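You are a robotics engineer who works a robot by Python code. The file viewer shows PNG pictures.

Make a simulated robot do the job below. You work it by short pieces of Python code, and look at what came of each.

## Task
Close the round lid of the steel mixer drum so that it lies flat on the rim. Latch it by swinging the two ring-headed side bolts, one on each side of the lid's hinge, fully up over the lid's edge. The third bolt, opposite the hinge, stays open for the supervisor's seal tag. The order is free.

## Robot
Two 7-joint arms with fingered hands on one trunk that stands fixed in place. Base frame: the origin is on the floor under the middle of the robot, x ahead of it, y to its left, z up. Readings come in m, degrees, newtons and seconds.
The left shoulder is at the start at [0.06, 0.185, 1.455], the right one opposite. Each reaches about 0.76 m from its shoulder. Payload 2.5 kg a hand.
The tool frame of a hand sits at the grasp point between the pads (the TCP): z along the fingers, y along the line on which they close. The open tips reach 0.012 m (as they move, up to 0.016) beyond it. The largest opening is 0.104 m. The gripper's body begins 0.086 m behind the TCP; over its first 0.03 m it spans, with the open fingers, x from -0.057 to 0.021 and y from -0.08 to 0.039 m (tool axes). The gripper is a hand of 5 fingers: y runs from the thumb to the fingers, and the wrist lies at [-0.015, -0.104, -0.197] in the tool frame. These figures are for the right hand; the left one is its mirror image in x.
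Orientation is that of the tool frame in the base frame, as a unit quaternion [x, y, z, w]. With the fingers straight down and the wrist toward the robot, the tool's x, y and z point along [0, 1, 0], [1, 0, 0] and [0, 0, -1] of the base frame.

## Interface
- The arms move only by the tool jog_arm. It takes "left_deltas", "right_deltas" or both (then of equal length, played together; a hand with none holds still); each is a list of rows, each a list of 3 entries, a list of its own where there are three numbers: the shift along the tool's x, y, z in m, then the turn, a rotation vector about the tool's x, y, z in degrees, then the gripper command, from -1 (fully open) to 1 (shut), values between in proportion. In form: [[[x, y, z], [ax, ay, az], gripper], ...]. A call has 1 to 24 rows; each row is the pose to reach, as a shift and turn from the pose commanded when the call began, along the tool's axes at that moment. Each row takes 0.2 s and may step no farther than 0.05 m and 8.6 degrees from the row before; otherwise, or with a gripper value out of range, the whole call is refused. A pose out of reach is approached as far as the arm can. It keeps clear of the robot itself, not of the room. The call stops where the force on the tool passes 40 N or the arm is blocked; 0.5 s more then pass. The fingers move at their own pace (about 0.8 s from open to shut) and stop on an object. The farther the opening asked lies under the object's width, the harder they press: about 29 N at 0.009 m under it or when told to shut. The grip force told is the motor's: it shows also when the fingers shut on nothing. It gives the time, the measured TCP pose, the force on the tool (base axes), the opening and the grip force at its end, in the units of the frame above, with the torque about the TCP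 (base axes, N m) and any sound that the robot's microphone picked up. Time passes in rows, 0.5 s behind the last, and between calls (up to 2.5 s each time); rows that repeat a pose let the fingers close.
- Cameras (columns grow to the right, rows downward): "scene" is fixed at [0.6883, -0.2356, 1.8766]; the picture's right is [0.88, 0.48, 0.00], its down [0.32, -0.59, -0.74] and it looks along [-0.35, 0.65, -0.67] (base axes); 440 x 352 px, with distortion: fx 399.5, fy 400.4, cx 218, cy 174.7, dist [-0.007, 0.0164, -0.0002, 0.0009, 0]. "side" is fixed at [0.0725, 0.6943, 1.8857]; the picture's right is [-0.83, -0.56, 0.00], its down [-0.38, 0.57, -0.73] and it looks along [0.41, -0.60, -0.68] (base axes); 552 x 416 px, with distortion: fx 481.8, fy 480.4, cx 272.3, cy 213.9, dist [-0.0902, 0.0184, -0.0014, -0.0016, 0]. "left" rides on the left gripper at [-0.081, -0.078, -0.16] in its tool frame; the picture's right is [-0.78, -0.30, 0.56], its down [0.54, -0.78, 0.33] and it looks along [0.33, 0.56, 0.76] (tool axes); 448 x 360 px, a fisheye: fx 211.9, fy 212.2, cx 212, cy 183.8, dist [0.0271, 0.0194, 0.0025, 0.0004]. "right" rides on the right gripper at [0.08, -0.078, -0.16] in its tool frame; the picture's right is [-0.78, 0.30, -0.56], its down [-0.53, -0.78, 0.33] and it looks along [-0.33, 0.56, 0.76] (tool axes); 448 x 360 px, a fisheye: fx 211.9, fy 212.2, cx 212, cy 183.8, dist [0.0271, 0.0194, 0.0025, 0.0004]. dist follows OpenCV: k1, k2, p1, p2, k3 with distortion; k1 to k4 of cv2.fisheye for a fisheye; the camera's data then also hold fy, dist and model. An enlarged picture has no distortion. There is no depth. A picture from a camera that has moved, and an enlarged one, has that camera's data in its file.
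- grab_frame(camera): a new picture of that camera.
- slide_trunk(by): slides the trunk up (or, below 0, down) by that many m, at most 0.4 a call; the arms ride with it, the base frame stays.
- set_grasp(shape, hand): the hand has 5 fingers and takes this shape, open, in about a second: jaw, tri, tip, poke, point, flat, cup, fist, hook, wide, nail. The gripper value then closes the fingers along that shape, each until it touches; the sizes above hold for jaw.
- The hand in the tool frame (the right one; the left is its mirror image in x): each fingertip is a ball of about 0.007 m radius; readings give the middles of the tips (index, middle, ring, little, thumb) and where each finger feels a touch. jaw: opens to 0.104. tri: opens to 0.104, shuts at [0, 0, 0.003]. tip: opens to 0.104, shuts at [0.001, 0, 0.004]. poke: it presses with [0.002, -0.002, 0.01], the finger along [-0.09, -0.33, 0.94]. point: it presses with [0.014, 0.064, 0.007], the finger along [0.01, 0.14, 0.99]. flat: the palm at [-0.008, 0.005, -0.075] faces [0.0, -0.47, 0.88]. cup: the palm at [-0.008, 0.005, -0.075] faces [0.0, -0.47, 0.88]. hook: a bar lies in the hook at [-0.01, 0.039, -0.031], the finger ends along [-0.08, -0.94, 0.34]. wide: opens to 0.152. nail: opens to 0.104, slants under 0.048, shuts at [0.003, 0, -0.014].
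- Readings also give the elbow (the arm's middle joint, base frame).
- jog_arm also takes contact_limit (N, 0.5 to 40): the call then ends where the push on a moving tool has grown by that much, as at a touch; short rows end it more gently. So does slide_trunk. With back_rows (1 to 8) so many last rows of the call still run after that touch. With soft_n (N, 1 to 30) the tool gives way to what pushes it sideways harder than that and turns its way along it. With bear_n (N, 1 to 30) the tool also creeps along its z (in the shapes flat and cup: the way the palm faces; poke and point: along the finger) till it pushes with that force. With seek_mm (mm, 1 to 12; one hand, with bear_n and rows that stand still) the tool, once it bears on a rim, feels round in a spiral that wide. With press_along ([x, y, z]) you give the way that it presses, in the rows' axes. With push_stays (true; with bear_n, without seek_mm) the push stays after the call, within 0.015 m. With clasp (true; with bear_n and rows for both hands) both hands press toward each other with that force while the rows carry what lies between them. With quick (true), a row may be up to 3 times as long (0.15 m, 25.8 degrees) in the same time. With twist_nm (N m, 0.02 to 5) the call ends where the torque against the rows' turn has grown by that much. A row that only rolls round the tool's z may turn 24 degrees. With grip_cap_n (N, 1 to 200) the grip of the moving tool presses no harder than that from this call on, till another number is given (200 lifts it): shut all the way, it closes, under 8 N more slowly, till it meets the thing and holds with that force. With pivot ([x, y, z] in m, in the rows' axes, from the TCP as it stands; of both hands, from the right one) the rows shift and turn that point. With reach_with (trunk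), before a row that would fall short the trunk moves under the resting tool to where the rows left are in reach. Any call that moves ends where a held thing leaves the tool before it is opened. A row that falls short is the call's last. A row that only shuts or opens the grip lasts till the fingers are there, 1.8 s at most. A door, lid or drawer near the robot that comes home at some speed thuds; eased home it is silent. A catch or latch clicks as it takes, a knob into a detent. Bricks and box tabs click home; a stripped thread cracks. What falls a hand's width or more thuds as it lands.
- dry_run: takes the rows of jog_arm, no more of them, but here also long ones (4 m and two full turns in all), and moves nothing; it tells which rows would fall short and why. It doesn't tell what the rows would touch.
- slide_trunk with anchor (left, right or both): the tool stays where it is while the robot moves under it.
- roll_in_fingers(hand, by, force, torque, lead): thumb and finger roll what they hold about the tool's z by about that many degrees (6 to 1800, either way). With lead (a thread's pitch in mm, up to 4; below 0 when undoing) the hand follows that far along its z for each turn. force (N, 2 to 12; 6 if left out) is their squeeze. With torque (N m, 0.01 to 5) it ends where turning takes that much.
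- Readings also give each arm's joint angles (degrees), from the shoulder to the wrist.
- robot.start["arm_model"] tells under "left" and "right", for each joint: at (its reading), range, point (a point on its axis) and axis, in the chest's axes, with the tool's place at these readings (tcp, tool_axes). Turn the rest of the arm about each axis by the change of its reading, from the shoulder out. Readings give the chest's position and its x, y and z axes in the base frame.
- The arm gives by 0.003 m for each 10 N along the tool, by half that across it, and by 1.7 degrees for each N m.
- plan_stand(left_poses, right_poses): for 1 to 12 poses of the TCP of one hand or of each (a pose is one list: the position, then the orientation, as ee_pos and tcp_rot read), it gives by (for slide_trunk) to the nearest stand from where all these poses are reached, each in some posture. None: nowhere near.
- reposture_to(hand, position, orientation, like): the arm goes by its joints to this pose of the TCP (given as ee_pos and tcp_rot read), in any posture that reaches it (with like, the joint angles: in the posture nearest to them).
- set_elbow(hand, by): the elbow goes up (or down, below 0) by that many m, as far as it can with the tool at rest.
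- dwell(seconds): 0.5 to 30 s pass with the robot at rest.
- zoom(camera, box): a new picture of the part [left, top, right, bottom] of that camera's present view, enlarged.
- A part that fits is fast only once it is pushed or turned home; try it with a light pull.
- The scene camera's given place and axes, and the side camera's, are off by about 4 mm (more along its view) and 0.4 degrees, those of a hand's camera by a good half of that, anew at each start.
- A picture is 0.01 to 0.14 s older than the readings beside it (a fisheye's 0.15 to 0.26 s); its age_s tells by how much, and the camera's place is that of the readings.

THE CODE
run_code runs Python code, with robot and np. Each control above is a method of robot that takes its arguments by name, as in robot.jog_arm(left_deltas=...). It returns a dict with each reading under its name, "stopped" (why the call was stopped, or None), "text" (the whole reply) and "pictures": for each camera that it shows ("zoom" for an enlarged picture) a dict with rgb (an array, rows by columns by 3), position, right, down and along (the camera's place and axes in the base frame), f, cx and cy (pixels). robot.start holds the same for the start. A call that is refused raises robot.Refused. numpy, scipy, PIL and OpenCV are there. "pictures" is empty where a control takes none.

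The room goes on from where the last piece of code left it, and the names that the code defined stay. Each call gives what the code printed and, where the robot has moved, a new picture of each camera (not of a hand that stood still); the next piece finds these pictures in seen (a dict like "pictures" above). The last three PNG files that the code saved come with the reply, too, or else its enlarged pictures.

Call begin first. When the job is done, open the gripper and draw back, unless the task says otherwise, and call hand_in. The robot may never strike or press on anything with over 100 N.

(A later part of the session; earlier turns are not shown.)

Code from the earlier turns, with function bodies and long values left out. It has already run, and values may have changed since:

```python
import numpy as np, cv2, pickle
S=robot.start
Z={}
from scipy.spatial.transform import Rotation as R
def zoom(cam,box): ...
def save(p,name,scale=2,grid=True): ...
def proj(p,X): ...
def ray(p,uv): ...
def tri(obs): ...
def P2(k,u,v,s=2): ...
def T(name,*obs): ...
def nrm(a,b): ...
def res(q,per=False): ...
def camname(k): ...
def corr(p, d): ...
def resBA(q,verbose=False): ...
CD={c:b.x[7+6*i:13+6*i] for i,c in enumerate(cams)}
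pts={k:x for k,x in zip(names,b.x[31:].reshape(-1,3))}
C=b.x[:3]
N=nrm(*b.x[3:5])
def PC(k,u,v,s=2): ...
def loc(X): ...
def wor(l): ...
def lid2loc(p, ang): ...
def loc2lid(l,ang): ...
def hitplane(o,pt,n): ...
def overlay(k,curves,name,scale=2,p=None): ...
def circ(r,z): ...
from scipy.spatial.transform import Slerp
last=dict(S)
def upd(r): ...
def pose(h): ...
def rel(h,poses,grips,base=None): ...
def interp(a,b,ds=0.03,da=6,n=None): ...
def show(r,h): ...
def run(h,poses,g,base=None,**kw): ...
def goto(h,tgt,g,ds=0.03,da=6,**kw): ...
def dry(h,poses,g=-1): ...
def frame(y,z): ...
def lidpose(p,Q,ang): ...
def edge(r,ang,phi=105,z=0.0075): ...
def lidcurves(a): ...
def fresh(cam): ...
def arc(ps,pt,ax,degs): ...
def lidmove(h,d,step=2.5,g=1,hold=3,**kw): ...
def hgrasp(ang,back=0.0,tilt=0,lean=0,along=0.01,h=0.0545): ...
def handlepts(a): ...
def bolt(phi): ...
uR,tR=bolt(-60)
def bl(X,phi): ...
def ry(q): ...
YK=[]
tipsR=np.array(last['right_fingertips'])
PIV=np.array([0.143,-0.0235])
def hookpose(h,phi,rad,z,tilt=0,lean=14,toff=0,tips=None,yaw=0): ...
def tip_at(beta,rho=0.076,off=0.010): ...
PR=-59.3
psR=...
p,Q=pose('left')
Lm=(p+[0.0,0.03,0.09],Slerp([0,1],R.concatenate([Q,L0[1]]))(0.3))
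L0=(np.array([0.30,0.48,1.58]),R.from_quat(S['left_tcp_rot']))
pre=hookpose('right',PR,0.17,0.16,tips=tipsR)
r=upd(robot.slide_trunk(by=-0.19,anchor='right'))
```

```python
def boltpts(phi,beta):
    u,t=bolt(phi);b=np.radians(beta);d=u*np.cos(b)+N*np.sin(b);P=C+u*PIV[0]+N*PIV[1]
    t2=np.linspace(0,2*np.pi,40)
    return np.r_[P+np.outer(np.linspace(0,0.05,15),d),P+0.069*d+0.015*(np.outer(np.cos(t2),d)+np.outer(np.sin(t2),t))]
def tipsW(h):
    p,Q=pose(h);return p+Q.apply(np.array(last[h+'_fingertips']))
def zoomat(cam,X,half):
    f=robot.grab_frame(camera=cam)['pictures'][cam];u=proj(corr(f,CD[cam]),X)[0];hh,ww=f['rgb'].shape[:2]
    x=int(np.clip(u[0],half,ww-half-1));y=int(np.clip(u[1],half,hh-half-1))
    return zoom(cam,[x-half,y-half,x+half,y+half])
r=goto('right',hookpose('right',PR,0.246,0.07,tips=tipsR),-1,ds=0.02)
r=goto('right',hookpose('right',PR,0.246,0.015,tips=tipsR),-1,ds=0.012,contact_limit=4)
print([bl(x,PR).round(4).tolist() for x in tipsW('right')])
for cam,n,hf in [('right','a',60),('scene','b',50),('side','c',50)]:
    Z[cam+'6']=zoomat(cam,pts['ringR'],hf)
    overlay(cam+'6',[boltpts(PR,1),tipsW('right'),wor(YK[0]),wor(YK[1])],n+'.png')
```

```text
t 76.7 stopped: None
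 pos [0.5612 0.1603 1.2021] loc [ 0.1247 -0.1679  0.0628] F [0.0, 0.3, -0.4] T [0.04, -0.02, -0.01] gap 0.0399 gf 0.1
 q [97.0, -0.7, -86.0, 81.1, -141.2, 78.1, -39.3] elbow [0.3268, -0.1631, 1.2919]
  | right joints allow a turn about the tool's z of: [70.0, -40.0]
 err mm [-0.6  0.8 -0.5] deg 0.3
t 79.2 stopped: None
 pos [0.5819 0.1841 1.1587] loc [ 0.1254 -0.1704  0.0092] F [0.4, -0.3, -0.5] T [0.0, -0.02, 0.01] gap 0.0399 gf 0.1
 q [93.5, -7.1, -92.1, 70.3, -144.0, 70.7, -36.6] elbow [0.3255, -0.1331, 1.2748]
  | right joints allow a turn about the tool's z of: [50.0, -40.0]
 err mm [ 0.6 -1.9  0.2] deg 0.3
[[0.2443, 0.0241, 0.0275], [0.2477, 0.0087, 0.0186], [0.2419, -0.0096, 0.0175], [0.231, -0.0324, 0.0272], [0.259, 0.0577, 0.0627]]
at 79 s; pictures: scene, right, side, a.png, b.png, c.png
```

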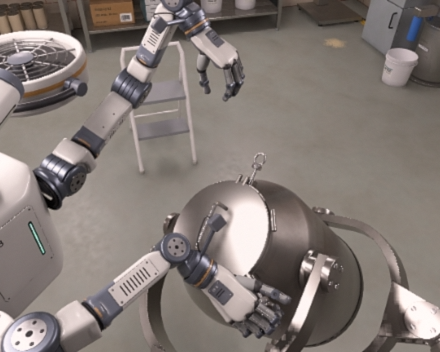

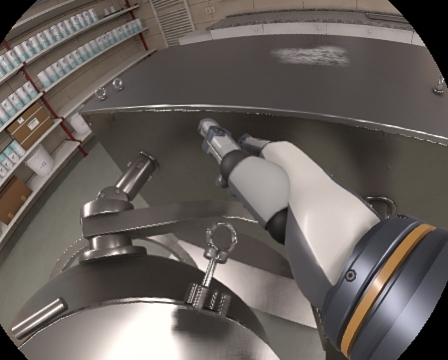

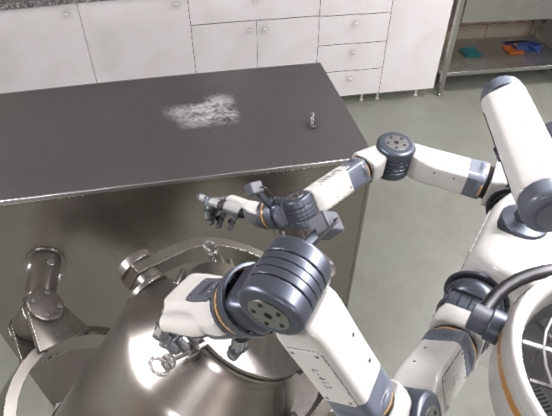

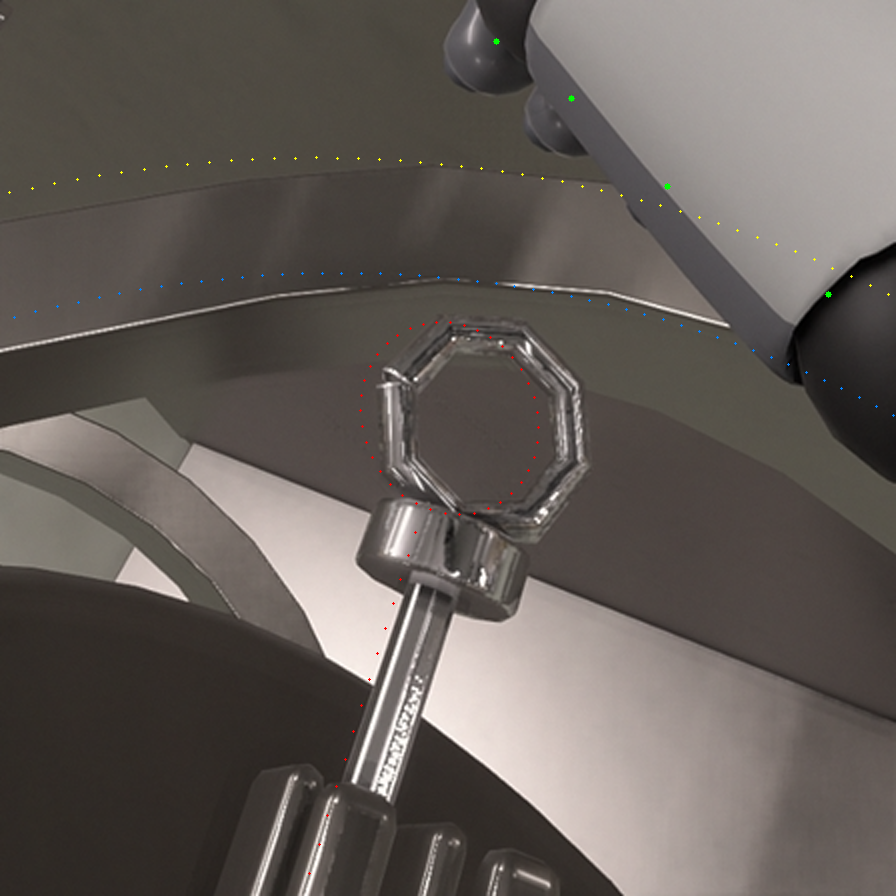

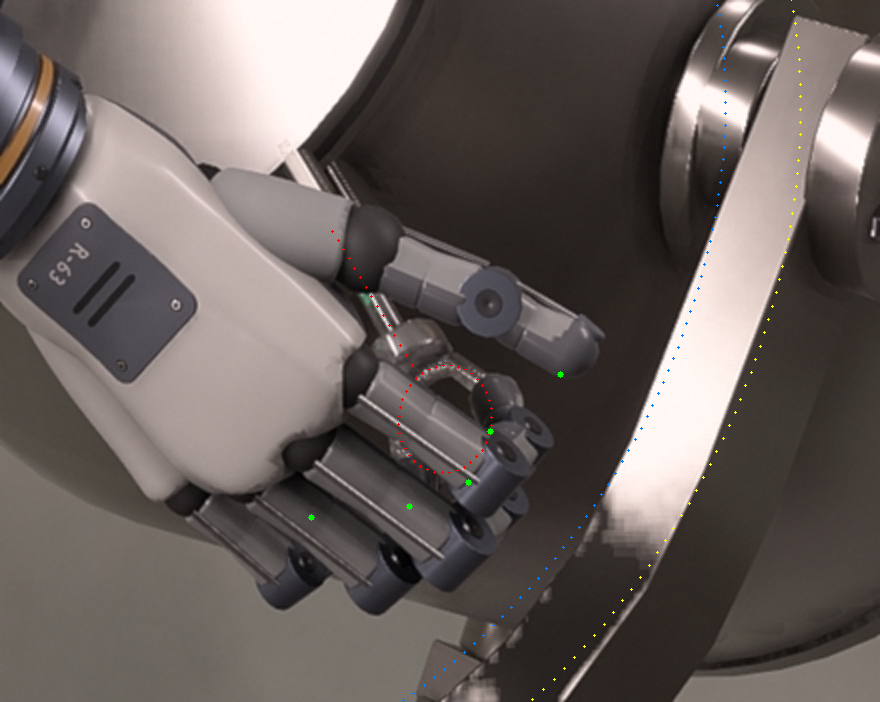

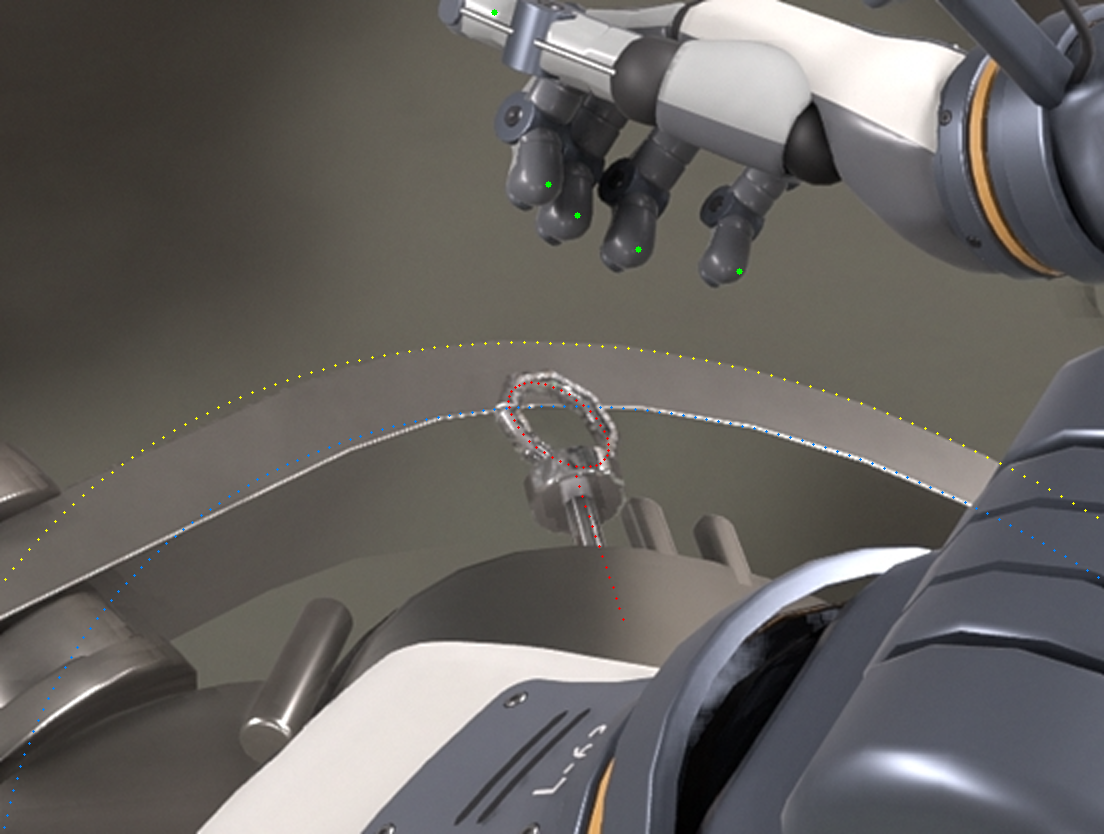

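```python
def settle(): return upd(robot.dwell(seconds=0.5))
settle();TO=-0.0045
def hp(rad,z,**k): return hookpose('right',PR,rad,z,tips=tipsR,toff=TO,**k)
ps=interp(pose('right'),hp(0.246,-0.027),ds=0.008)+interp(hp(0.246,-0.027),hp(0.236,-0.035),ds=0.005)+interp(hp(0.236,-0.035),hp(0.221,-0.037),ds=0.005)
r=run('right',ps+[ps[-1]]*2,-1,contact_limit=3)
print([bl(x,PR).round(4).tolist() for x in tipsW('right')])
for cam,n,hf in [('right','a',60),('side','c',50)]:
    Z[cam+'7']=zoomat(cam,pts['ringR'],hf);save(Z[cam+'7'],n+'.png')
```

```text
t 83.6 stopped: stopped in row 14 (right hand): the force on the tool changed by as much as was asked; the commanded pose now lies on the row's line, as far along as the tool got
 pos [0.5804 0.2212 1.1132] loc [ 0.1101 -0.1525 -0.0446] F [1.1, -1.3, -0.4] T [0.07, 0.01, 0.05] gap 0.0399 gf 0.1
 q [88.2, -15.8, -95.8, 59.3, -147.8, 66.0, -34.3] elbow [0.3132, -0.0906, 1.25]
  | right_touch: [-, -, [-0.0274, 0.0429, -0.0254], -, -]
  | right joints allow a turn about the tool's z of: [20.0, -30.0]
  | stopped in row 14 (right hand): the force on the tool changed by as much as was asked; the commanded pose now lies on the row's line, as far along as the tool got
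[[0.2212, 0.0204, -0.0265], [0.2246, 0.005, -0.0356], [0.219, -0.0134, -0.0366], [0.2083, -0.0362, -0.0268], [0.2359, 0.0541, 0.0086]]
at 84 s; pictures: scene, right, side, a.png, c.png
```

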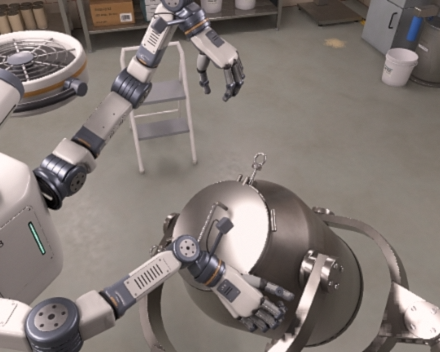

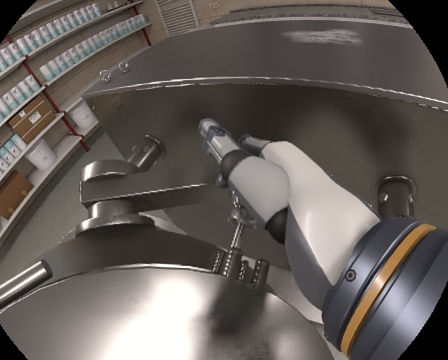

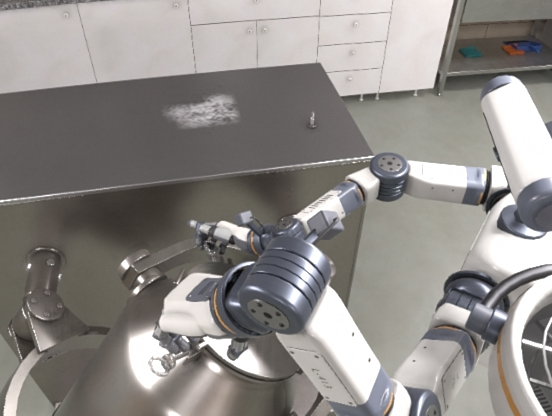

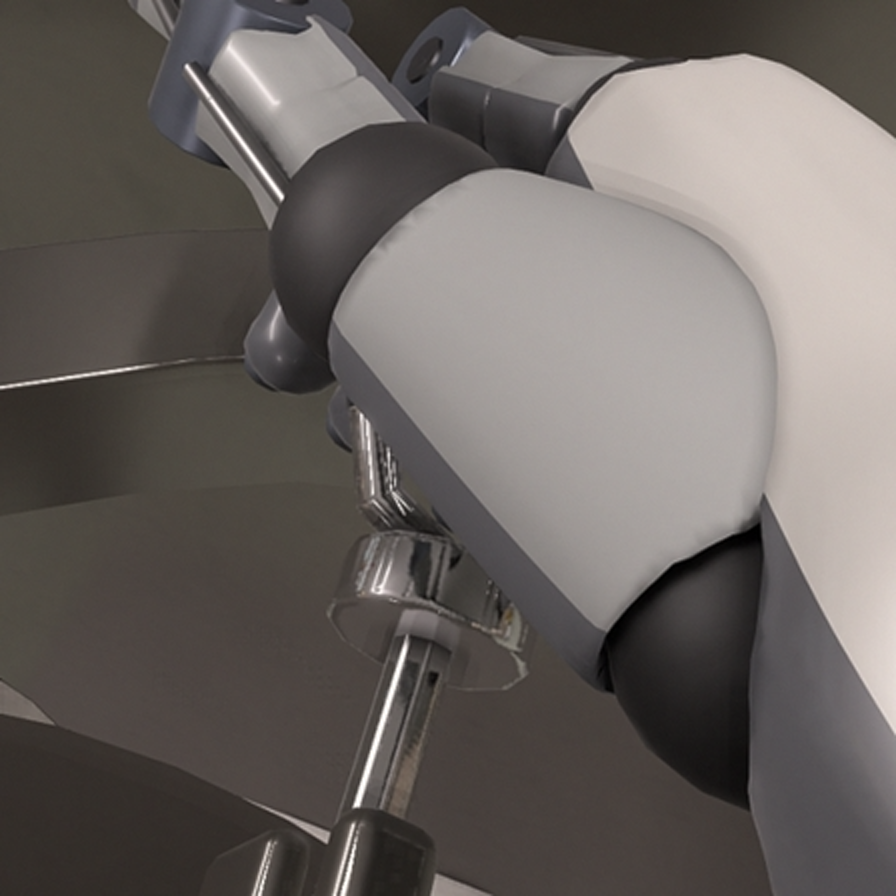

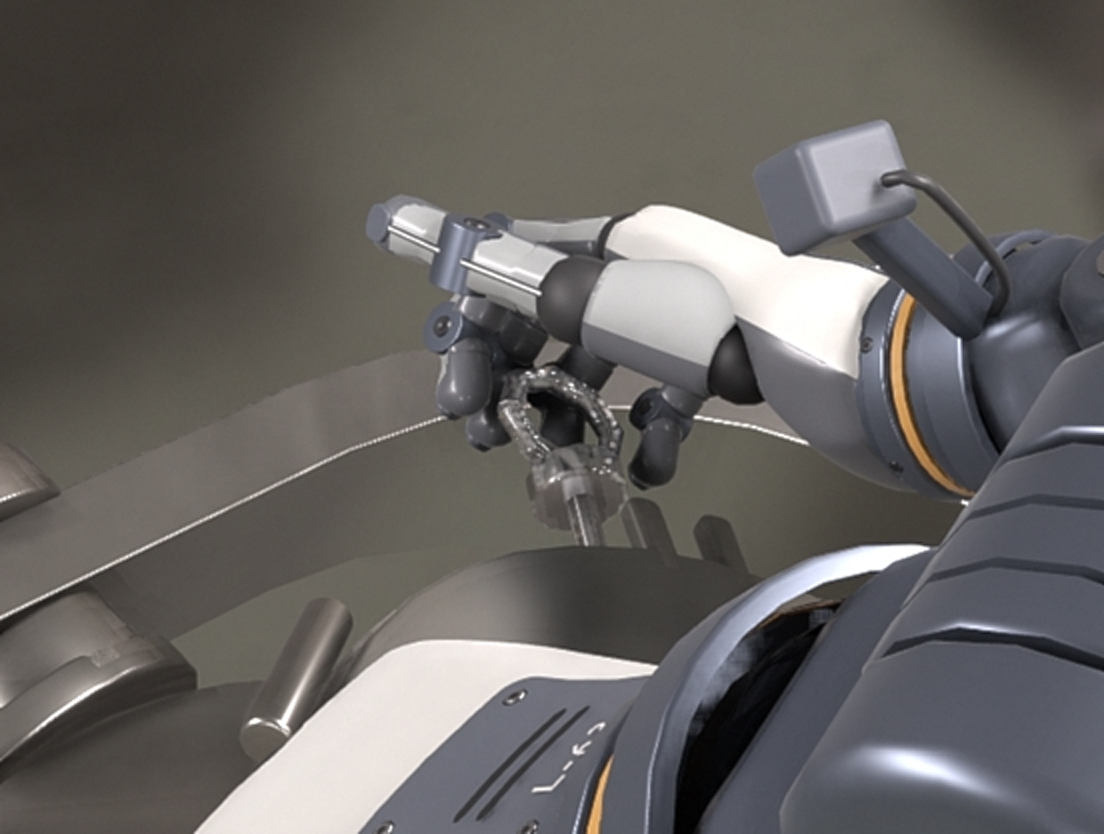

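```python
settle()
def rep(h,phi):
    r=last;u,t=bolt(phi);F=np.array(r.get(h+'_mean force',r[h+'_wrist_force']))
    print('F u,t,n',np.round([F@u,F@t,F@N],1));print([bl(x,phi).round(4).tolist() for x in tipsW(h)])
ps=[hp(*tip_at(b,0.077,0.0115)) for b in np.arange(0,51,4)]
r=run('right',ps+[ps[-1]]*3,-1,contact_limit=8);rep('right',PR)
for cam,n,hf in [('right','a',60),('side','c',50)]:
    Z[cam+'8']=zoomat(cam,wor([0.09,-0.16,0.02]),hf);overlay(cam+'8',[boltpts(PR,48)],n+'.png')
```

```text
t 87.9 stopped: None
 pos [0.5406 0.2039 1.1652] loc [ 0.0998 -0.1333  0.0195] F [2.1, 0.4, -1.2] T [0.06, -0.04, 0.09] gap 0.04 gf 0.1
 q [94.8, -9.1, -91.7, 77.1, -144.0, 77.8, -31.8] elbow [0.3218, -0.121, 1.2815]
  | left_mean force: [-0.19, 0.03, -0.59]
  | right_mean force: [1.79, 0.56, -1.39]
  | right_touch: [-, -, [-0.0276, 0.0285, -0.02], -, -]
  | right joints allow a turn about the tool's z of: [50.0, -40.0]
F u,t,n [ 1.1  0.4 -2. ]
[[0.1995, 0.0211, 0.0377], [0.2027, 0.0057, 0.0286], [0.197, -0.0145, 0.0277], [0.1861, -0.0354, 0.0372], [0.2143, 0.0546, 0.0729]]
at 88 s; pictures: scene, right, side, a.png, c.png
```

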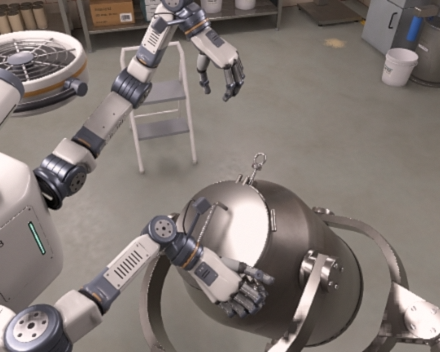

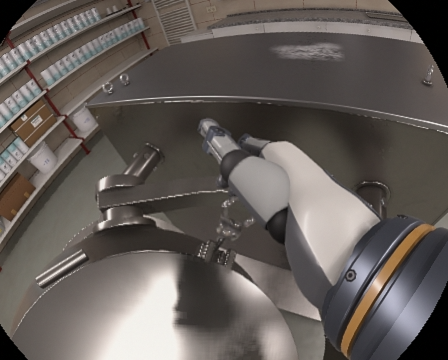

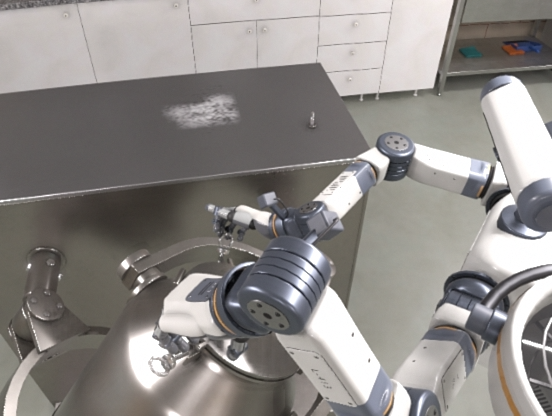

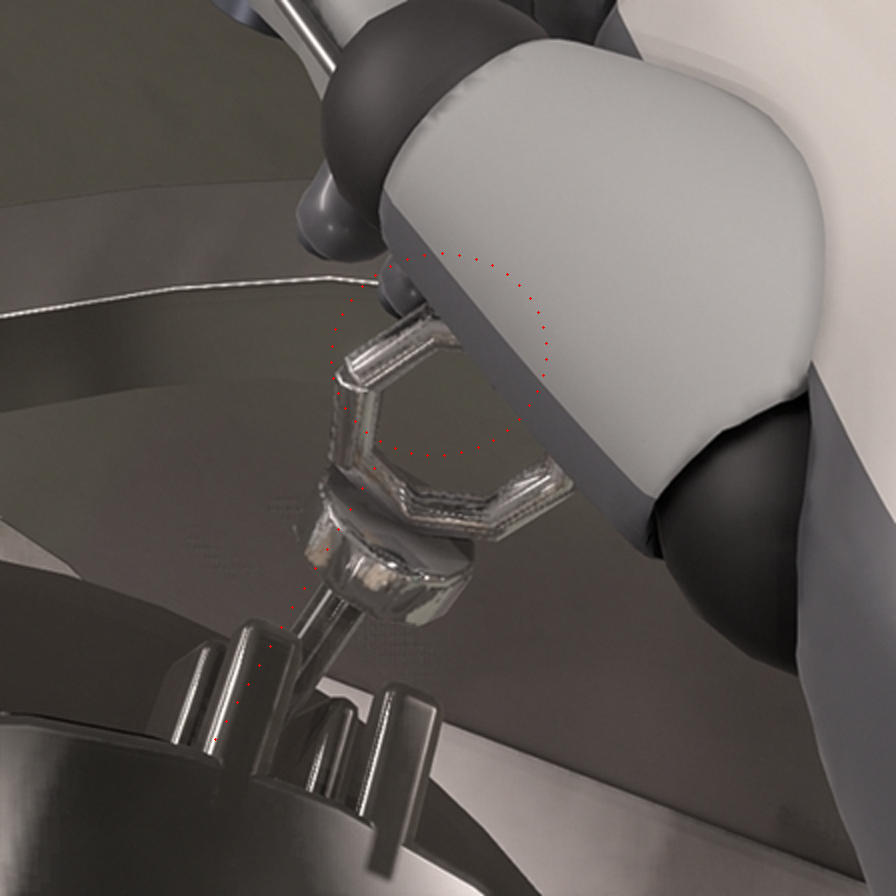

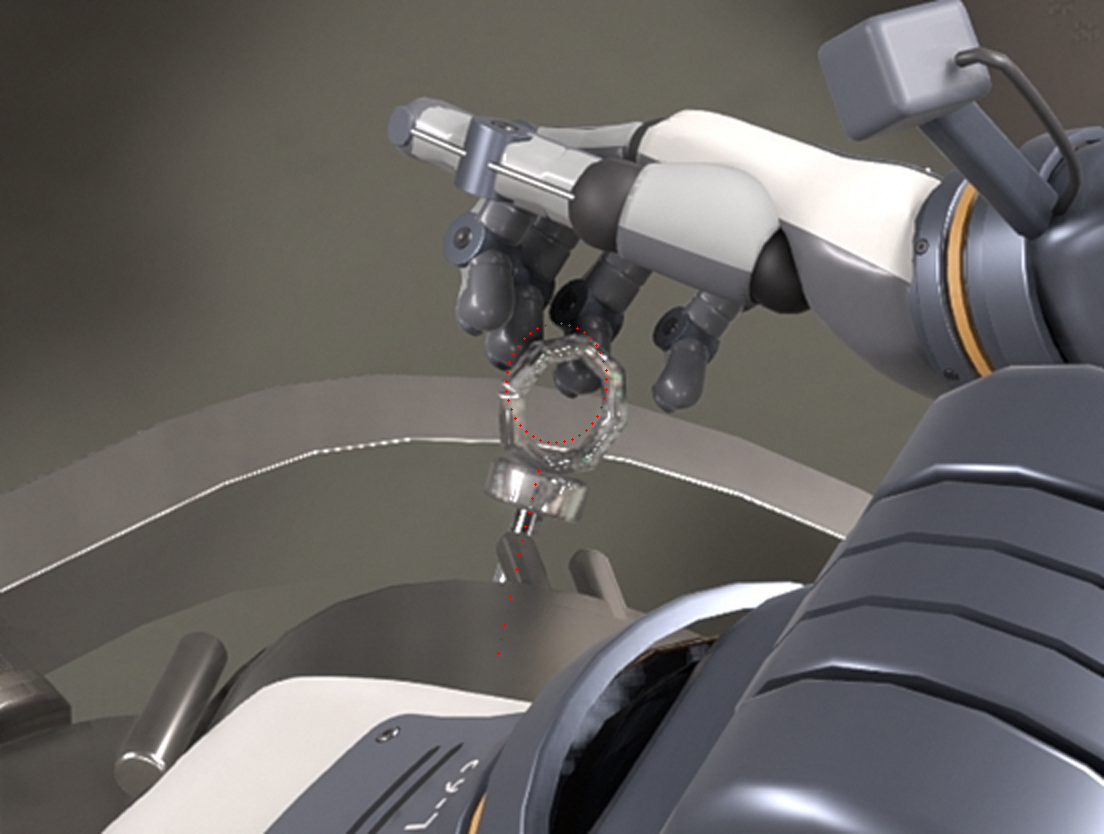

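```python
X0_,r0=tri([PC('right6',485,422),PC('side6',557,420)]);X1_,r1=tri([PC('right8',463,418),PC('side8',563,405)])
print(bl(X0_,PR),r0,bl(X1_,PR),r1)
for k,uv in [('right6',(485,422)),('side6',(557,420)),('right8',(463,418)),('side8',(563,405))]:
    for to in [0,-0.003]:
        print(k,to,bl(hitplane(PC(k,*uv),C+tR*to,bolt(PR)[1]),PR))
Z['scene8']=zoomat('scene',wor([0.09,-0.16,0.02]),45);overlay('scene8',[boltpts(PR,48)],'a.png')
```

```text
[ 0.2158 -0.0047 -0.0251] [[-4.1, -6.3], [3.7, 2.6]] [ 0.1867 -0.0065  0.0222] [[-3.1, -6.4], [2.8, 2.8]]
right6 0 [ 0.2061  0.     -0.0048]
right6 -0.003 [ 0.2099 -0.003  -0.0141]
side6 0 [ 0.2135 -0.     -0.0223]
side6 -0.003 [ 0.2175 -0.003  -0.0253]
right8 0 [ 0.173  -0.      0.0428]
right8 -0.003 [ 0.1777 -0.003   0.035 ]
side8 0 [0.1817 0.     0.027 ]
side8 -0.003 [ 0.1855 -0.003   0.0243]
at 88 s; pictures: a.png
```

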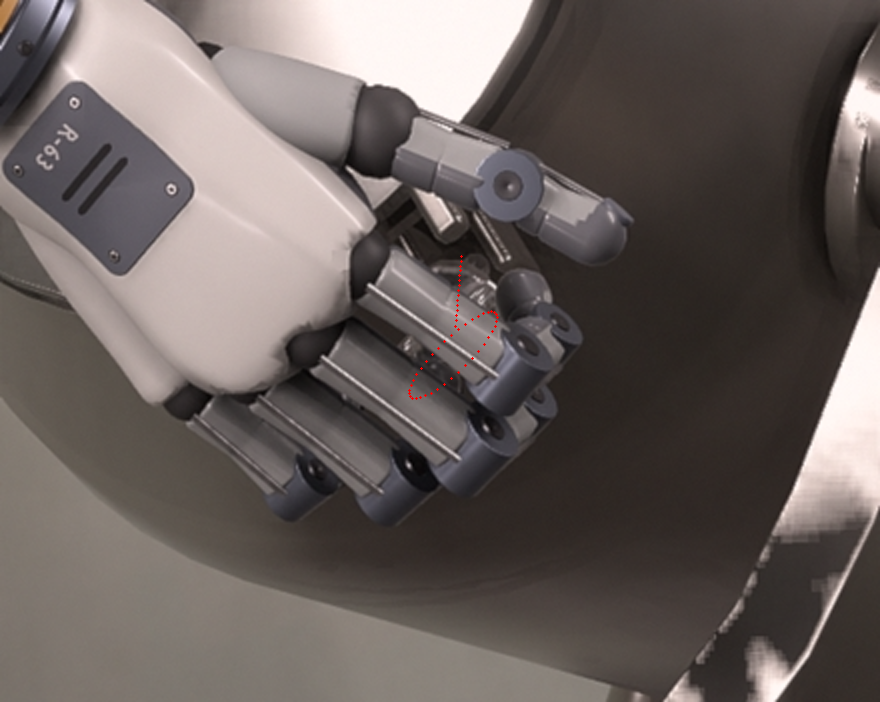

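```python
PIV=np.array([0.144,-0.031])
settle()
bs=np.arange(58,99,2.5)
ps=[hp(*tip_at(b,np.interp(b,[55,70],[0.080,0.076]),0.0115)) for b in bs]
r=run('right',ps+[ps[-1]]*2,-1,contact_limit=6);r=settle();show(r,'right');rep('right',PR)
for cam,n,hf in [('right','a',70),('side','c',50),('left','b',45)]:
    Z[cam+'9']=zoomat(cam,wor([0.075,-0.125,0.02]),hf);overlay(cam+'9',[boltpts(PR,90)],n+'.png')
```

```text
t 92.1 stopped: stopped in row 16 (right hand): the force on the tool changed by as much as was asked; the commanded pose now lies on the row's line, as far along as the tool got
 pos [0.5007 0.219  1.1803] loc [ 0.0786 -0.0981  0.0385] F [5.8, -1.9, -0.6] T [0.0, -0.04, 0.21] gap 0.0399 gf 0.0
 q [97.2, -11.9, -90.1, 82.2, -142.5, 85.1, -28.4] elbow [0.3151, -0.1049, 1.2922]
  | right_touch: [-, -, [-0.0279, 0.0281, -0.0161], -, -]
  | right joints allow a turn about the tool's z of: [60.0, -50.0]
  | heard: click
  | stopped in row 16 (right hand): the force on the tool changed by as much as was asked; the commanded pose now lies on the row's line, as far along as the tool got
t 92.7 stopped: None
 pos [0.5013 0.2178 1.1789] loc [ 0.0781 -0.0998  0.0378] F [6.7, -3.3, -2.9] T [0.06, -0.06, 0.22] gap 0.0399 gf 0.0
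 q [97.2, -11.8, -90.2, 82.2, -142.5, 85.0, -28.5] elbow [0.3151, -0.1049, 1.2922]
  | left_mean force: [0.2, 0.01, 0.3]
  | right_mean force: [5.71, -2.44, -1.77]
  | right_touch: [-, -, [-0.0274, 0.0268, -0.015], -, -]
F u,t,n [ 6.   0.1 -2.3]
[[0.1596, 0.0197, 0.0559], [0.1629, 0.0042, 0.0469], [0.1578, -0.0144, 0.0459], [0.1463, -0.0369, 0.0557], [0.1743, 0.0533, 0.091]]
at 93 s; pictures: scene, right, side, a.png, c.png, b.png
```

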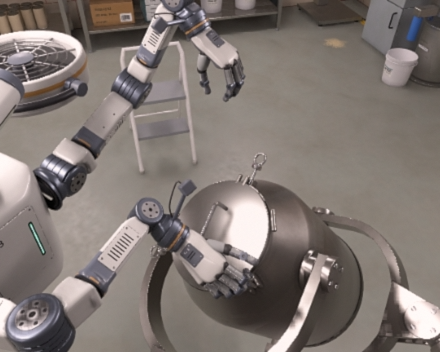

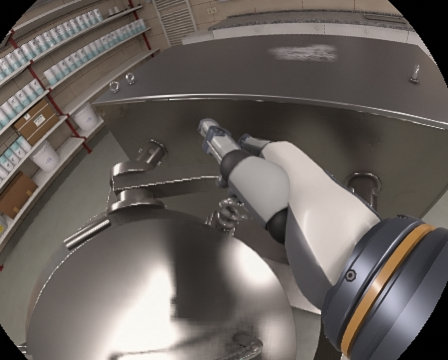

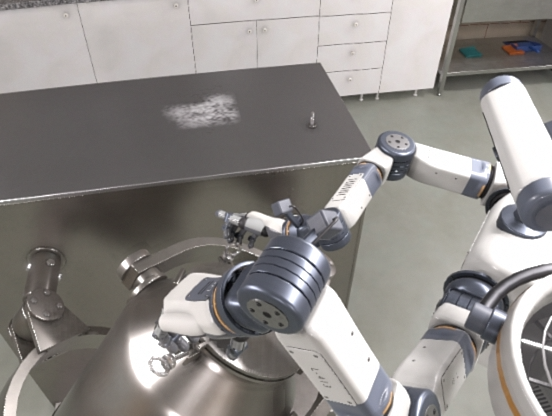

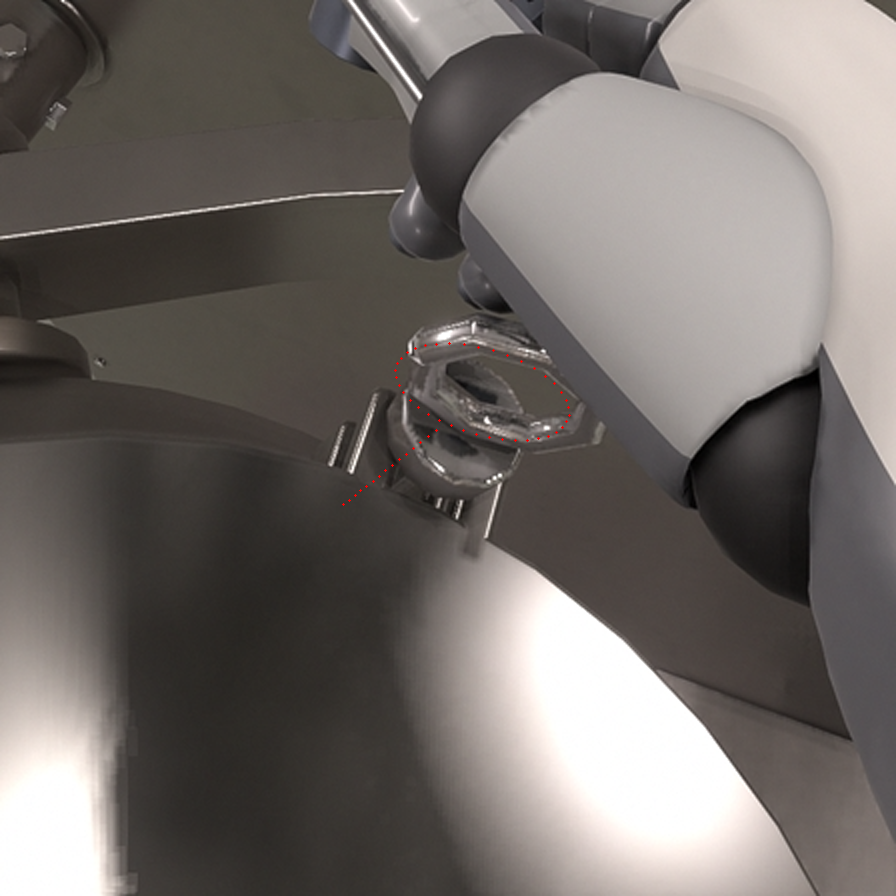

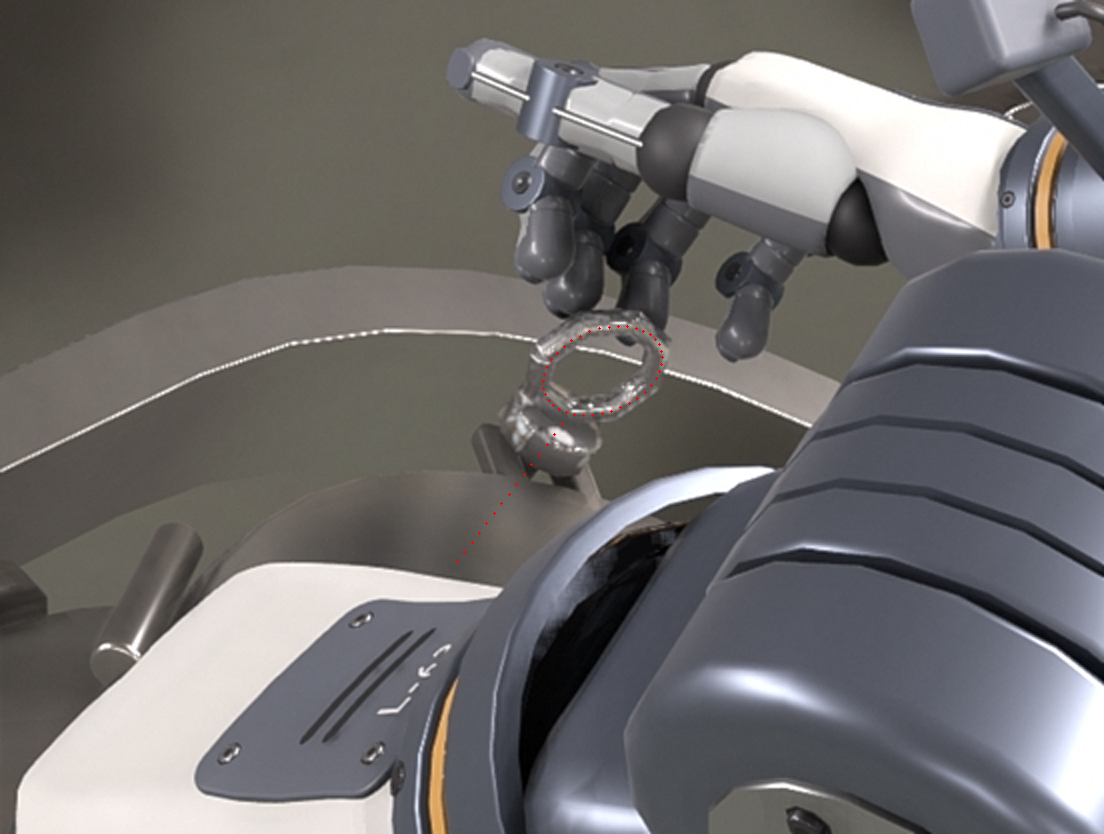

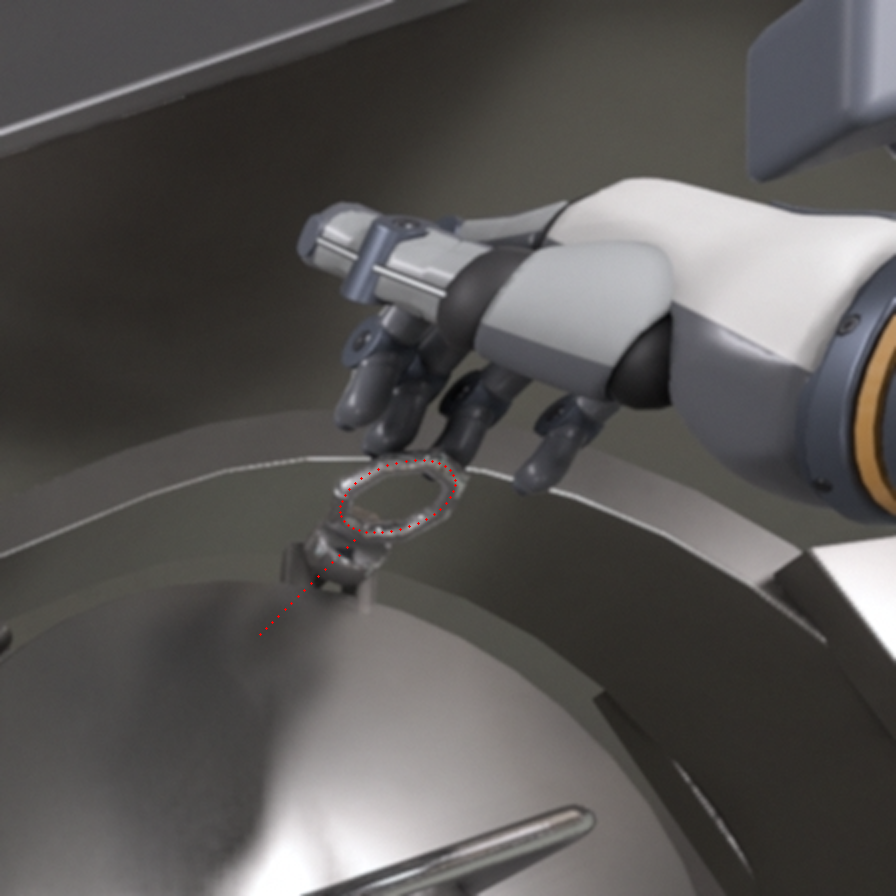

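```python
ps=interp(pose('right'),hp(0.185,0.052),ds=0.008)+interp(hp(0.185,0.052),hp(0.19,0.11),ds=0.015)
r=run('right',ps,-1)
r=goto('right',hp(0.17,0.19),-1,ds=0.02)
for cam,n,hf in [('right','a',40),('scene','b',35),('side','c',35)]:
    Z[cam+'10']=zoomat(cam,wor([0.075,-0.125,0.015]),hf);overlay(cam+'10',[boltpts(PR,90)],n+'.png')
```

```text
t 94.4 stopped: None
 pos [0.4962 0.1733 1.2325] loc [ 0.0902 -0.1185  0.104 ] F [-0.5, 0.1, -0.2] T [-0.03, -0.01, 0.0] gap 0.0399 gf 0.1
 q [105.6, -2.2, -87.1, 91.9, -133.8, 86.9, -30.1] elbow [0.3202, -0.1549, 1.3343]
  | right joints allow a turn about the tool's z of: [270.0, -50.0]
t 95.9 stopped: None
 pos [0.4579 0.1449 1.2959] loc [ 0.0842 -0.1058  0.182 ] F [-1.0, 1.0, 0.0] T [0.01, 0.02, -0.01] gap 0.0399 gf 0.0
 q [113.0, 3.0, -78.9, 99.9, -125.0, 95.0, -31.7] elbow [0.3081, -0.177, 1.3696]
  | right joints allow a turn about the tool's z of: [260.0, -220.0]
 err mm [ 1.9  0.9 -0.2] deg 0.05
at 96 s; pictures: scene, right, side, a.png, b.png, c.png
```

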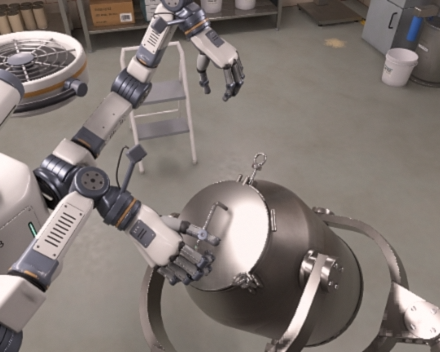

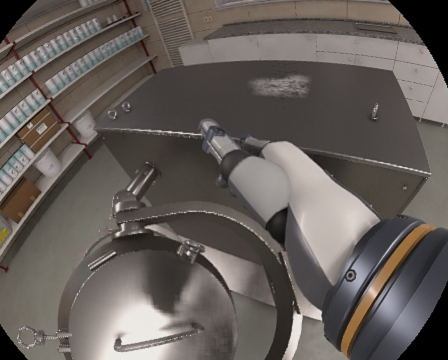

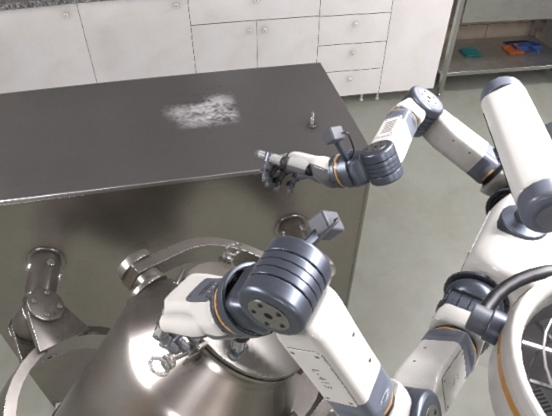

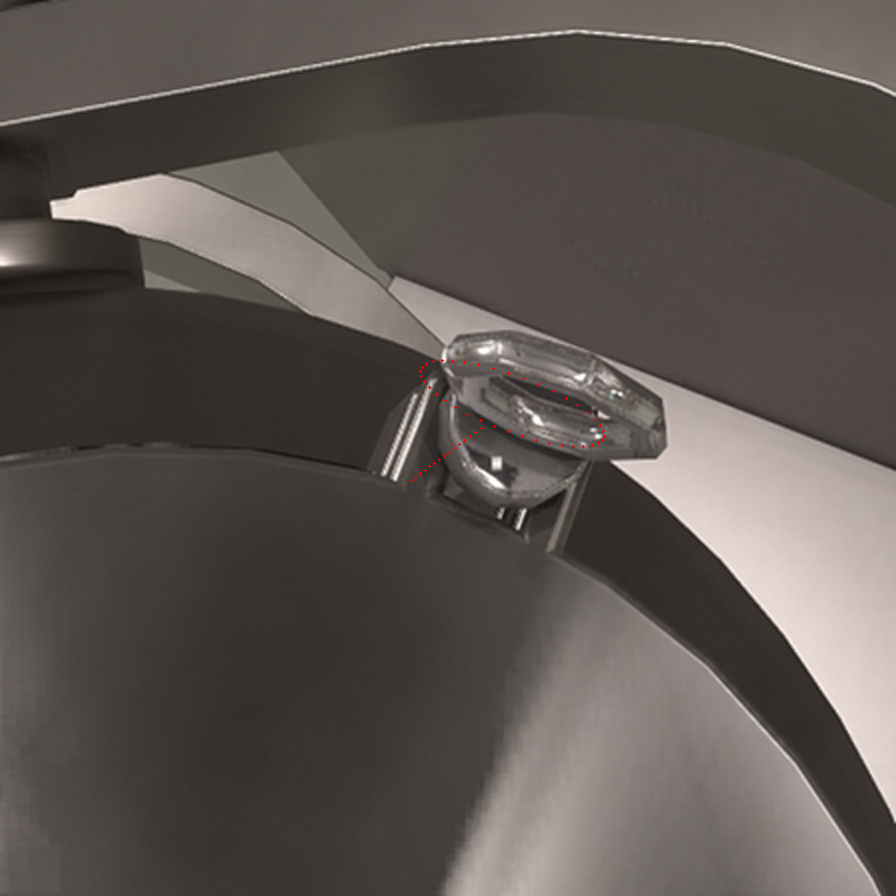

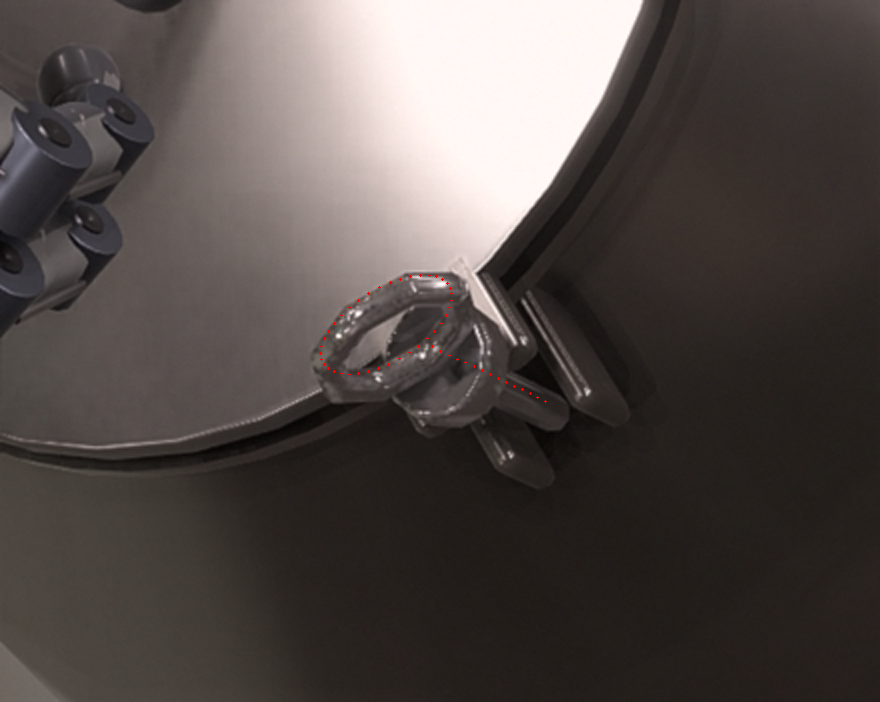

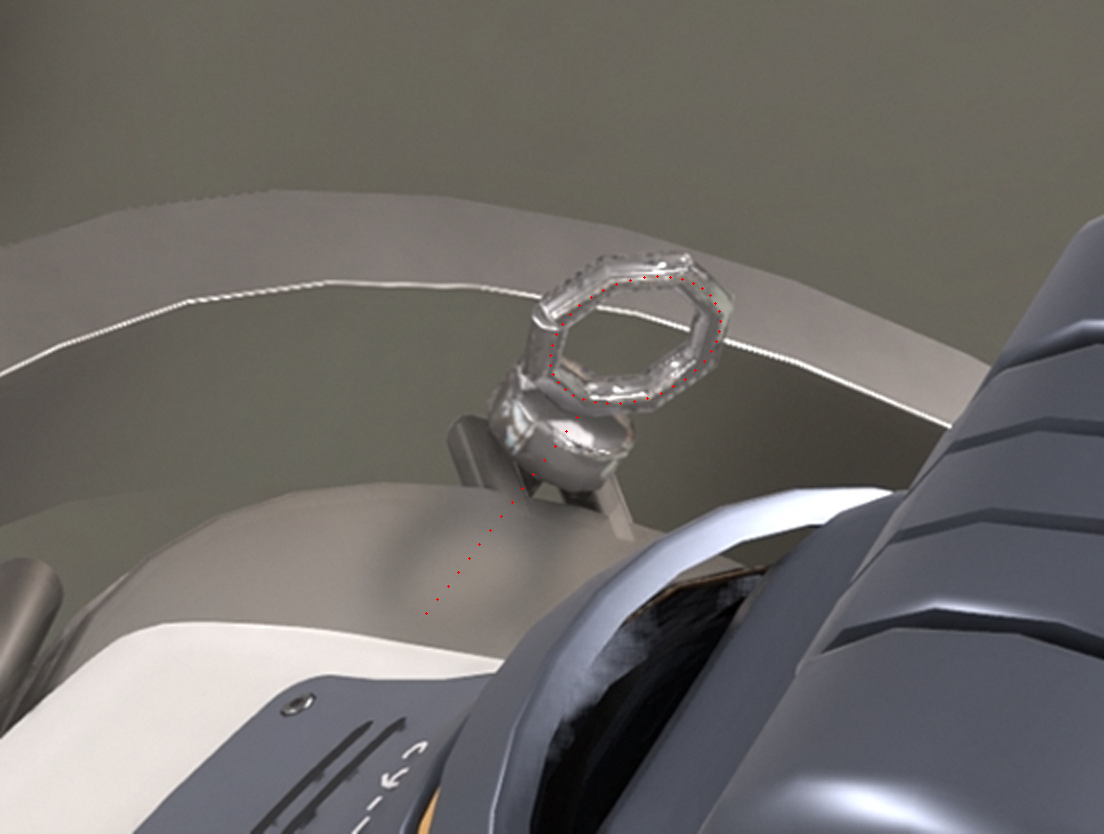

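```python
Rpark=(np.array([0.46,0.06,1.36]),frame([0.95,0.3,0],[0.1,0.2,-1]))
dry('right',[Rpark],-1)
r=goto('right',Rpark,-1,ds=0.02,da=5)
r=upd(robot.set_grasp(shape='hook',hand='left'));r=settle();tipsL=np.array(r['left_fingertips']);print(tipsL)
PL=60.1;TOL=0
def hl(rad,z,**k): return hookpose('left',PL,rad,z,tips=tipsL,toff=TOL,**k)
def planL(t0=0,t1=25,yaw=0):
    return [hl(0.245,0.07,tilt=t0,yaw=yaw),hl(0.245,-0.027,tilt=t0,yaw=yaw),hl(0.221,-0.037,tilt=t0,yaw=yaw)]+[hl(*tip_at(b,0.076,0.0115),tilt=t0+(t1-t0)*b/90,yaw=yaw) for b in [30,60,92]]
for cfg in [(0,0,0),(0,25,0),(5,30,0)]:
    ps=planL(*cfg);print(cfg,[(p+Q.apply([0.015,-0.104,-0.197])).round(3).tolist() for p,Q in ps])
    print(robot.dry_run(left_deltas=rel('left',ps,-1))['text'].split('\n')[0])
    print(robot.plan_stand(left_poses=[np.r_[p,Q.as_quat()].tolist() for p,Q in ps])['text'])
```

```text
every row is in reach
right fingertips at the last pose, as now bent (base frame): [[0.487, 0.073, 1.384], [0.497, 0.059, 1.376], [0.496, 0.039, 1.377], [0.491, 0.016, 1.386], [0.487, 0.111, 1.417]]
t 99.0 stopped: None
 pos [0.4585 0.0594 1.362 ] loc [ 0.0971 -0.1577  0.276 ] F [0.6, 0.1, -0.4] T [0.01, -0.03, -0.02] gap 0.0399 gf 0.0
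 q [120.9, 15.0, -70.5, 80.7, -96.0, 87.0, -123.6] elbow [0.2853, -0.2393, 1.4011]
  | right joints allow a turn about the tool's z of: [70.0, -40.0]
 err mm [-1.5 -0.6  2. ] deg 0.25
[[-0.0078  0.0342 -0.0172]
 [ 0.0108  0.0369 -0.0108]
 [ 0.0296  0.0315 -0.0143]
 [ 0.0478  0.0217 -0.0299]
 [-0.0488  0.0487 -0.042 ]]
(0, 0, 0) [[0.282, 0.279, 1.384], [0.317, 0.325, 1.306], [0.32, 0.31, 1.285], [0.308, 0.289, 1.31], [0.296, 0.253, 1.323], [0.289, 0.212, 1.316]]
every row is in reach
by: 0.0
(0, 25, 0) [[0.282, 0.279, 1.384], [0.317, 0.325, 1.306], [0.32, 0.31, 1.285], [0.302, 0.304, 1.339], [0.285, 0.287, 1.379], [0.276, 0.27, 1.397]]
every row is in reach
by: 0.0
(5, 30, 0) [[0.279, 0.287, 1.401], [0.313, 0.334, 1.323], [0.316, 0.318, 1.303], [0.299, 0.314, 1.355], [0.284, 0.3, 1.394], [0.275, 0.285, 1.41]]
every row is in reach
by: 0.0
at 101 s; pictures: scene, right, left, side
```

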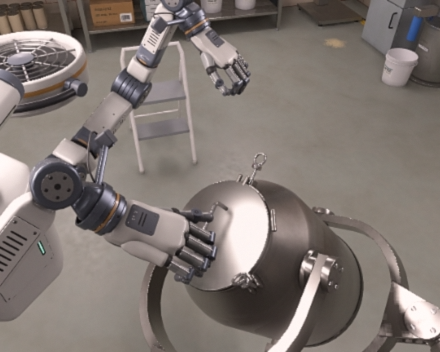

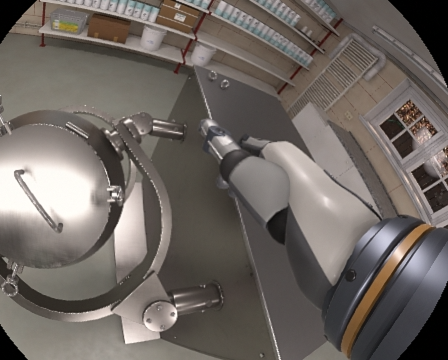

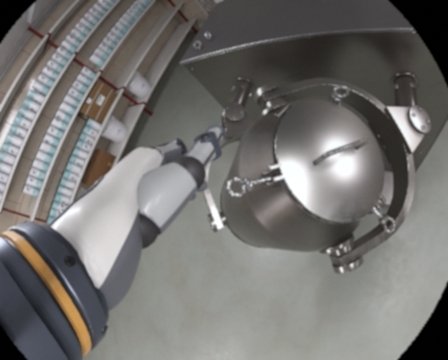

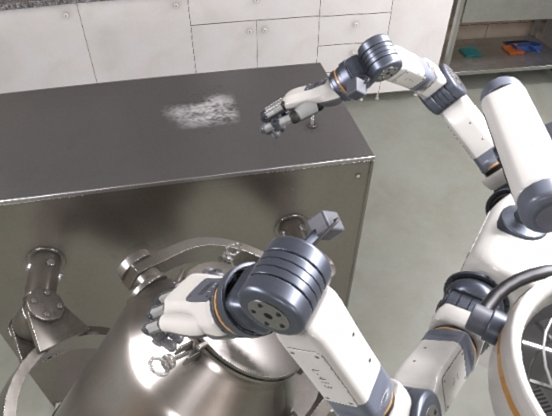

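```python
YW=-12
ps=planL(0,15,YW);print(robot.dry_run(left_deltas=rel('left',ps,-1))['text'].split('\n')[0])
tg=hl(0.245,0.11,yaw=YW)
path=interp(pose('left'),tg,ds=0.02,da=4);print(len(path))
print(min(min(loc(p+Q.apply(x))[2] for x in tipsL) for p,Q in path))
r=run('left',path[:len(path)//2],-1)
if not r['stopped'] and r['left_elbow'][2]>1.2:
    r=goto('left',tg,-1,ds=0.02,da=4)
```

```text
every row is in reach
20
0.10942395170234609
t 103.5 stopped: None
 pos [0.3444 0.4505 1.361 ] loc [0.1015 0.2217 0.1275] F [-0.9, -0.1, 0.4] T [-0.01, -0.03, 0.01] gap 0.0399 gf 0.1
 q [-2.6, 90.5, 65.6, 108.5, 70.2, -103.9, 37.3] elbow [0.0666, 0.4545, 1.2812]
  | left joints allow a turn about the tool's z of: [110.0, -40.0]
t 105.9 stopped: None
 pos [0.3875 0.4242 1.334 ] loc [0.1164 0.172  0.1032] F [1.3, -0.2, 0.5] T [0.01, 0.02, 0.03] gap 0.0399 gf 0.1
 q [-14.0, 96.9, 52.4, 131.6, 39.9, -109.2, 92.8] elbow [0.0822, 0.4515, 1.3019]
  | left joints allow a turn about the tool's z of: [240.0, -20.0]
 err mm [-0.1 -0.   0.6] deg 0.32
at 106 s; pictures: scene, left, side
```

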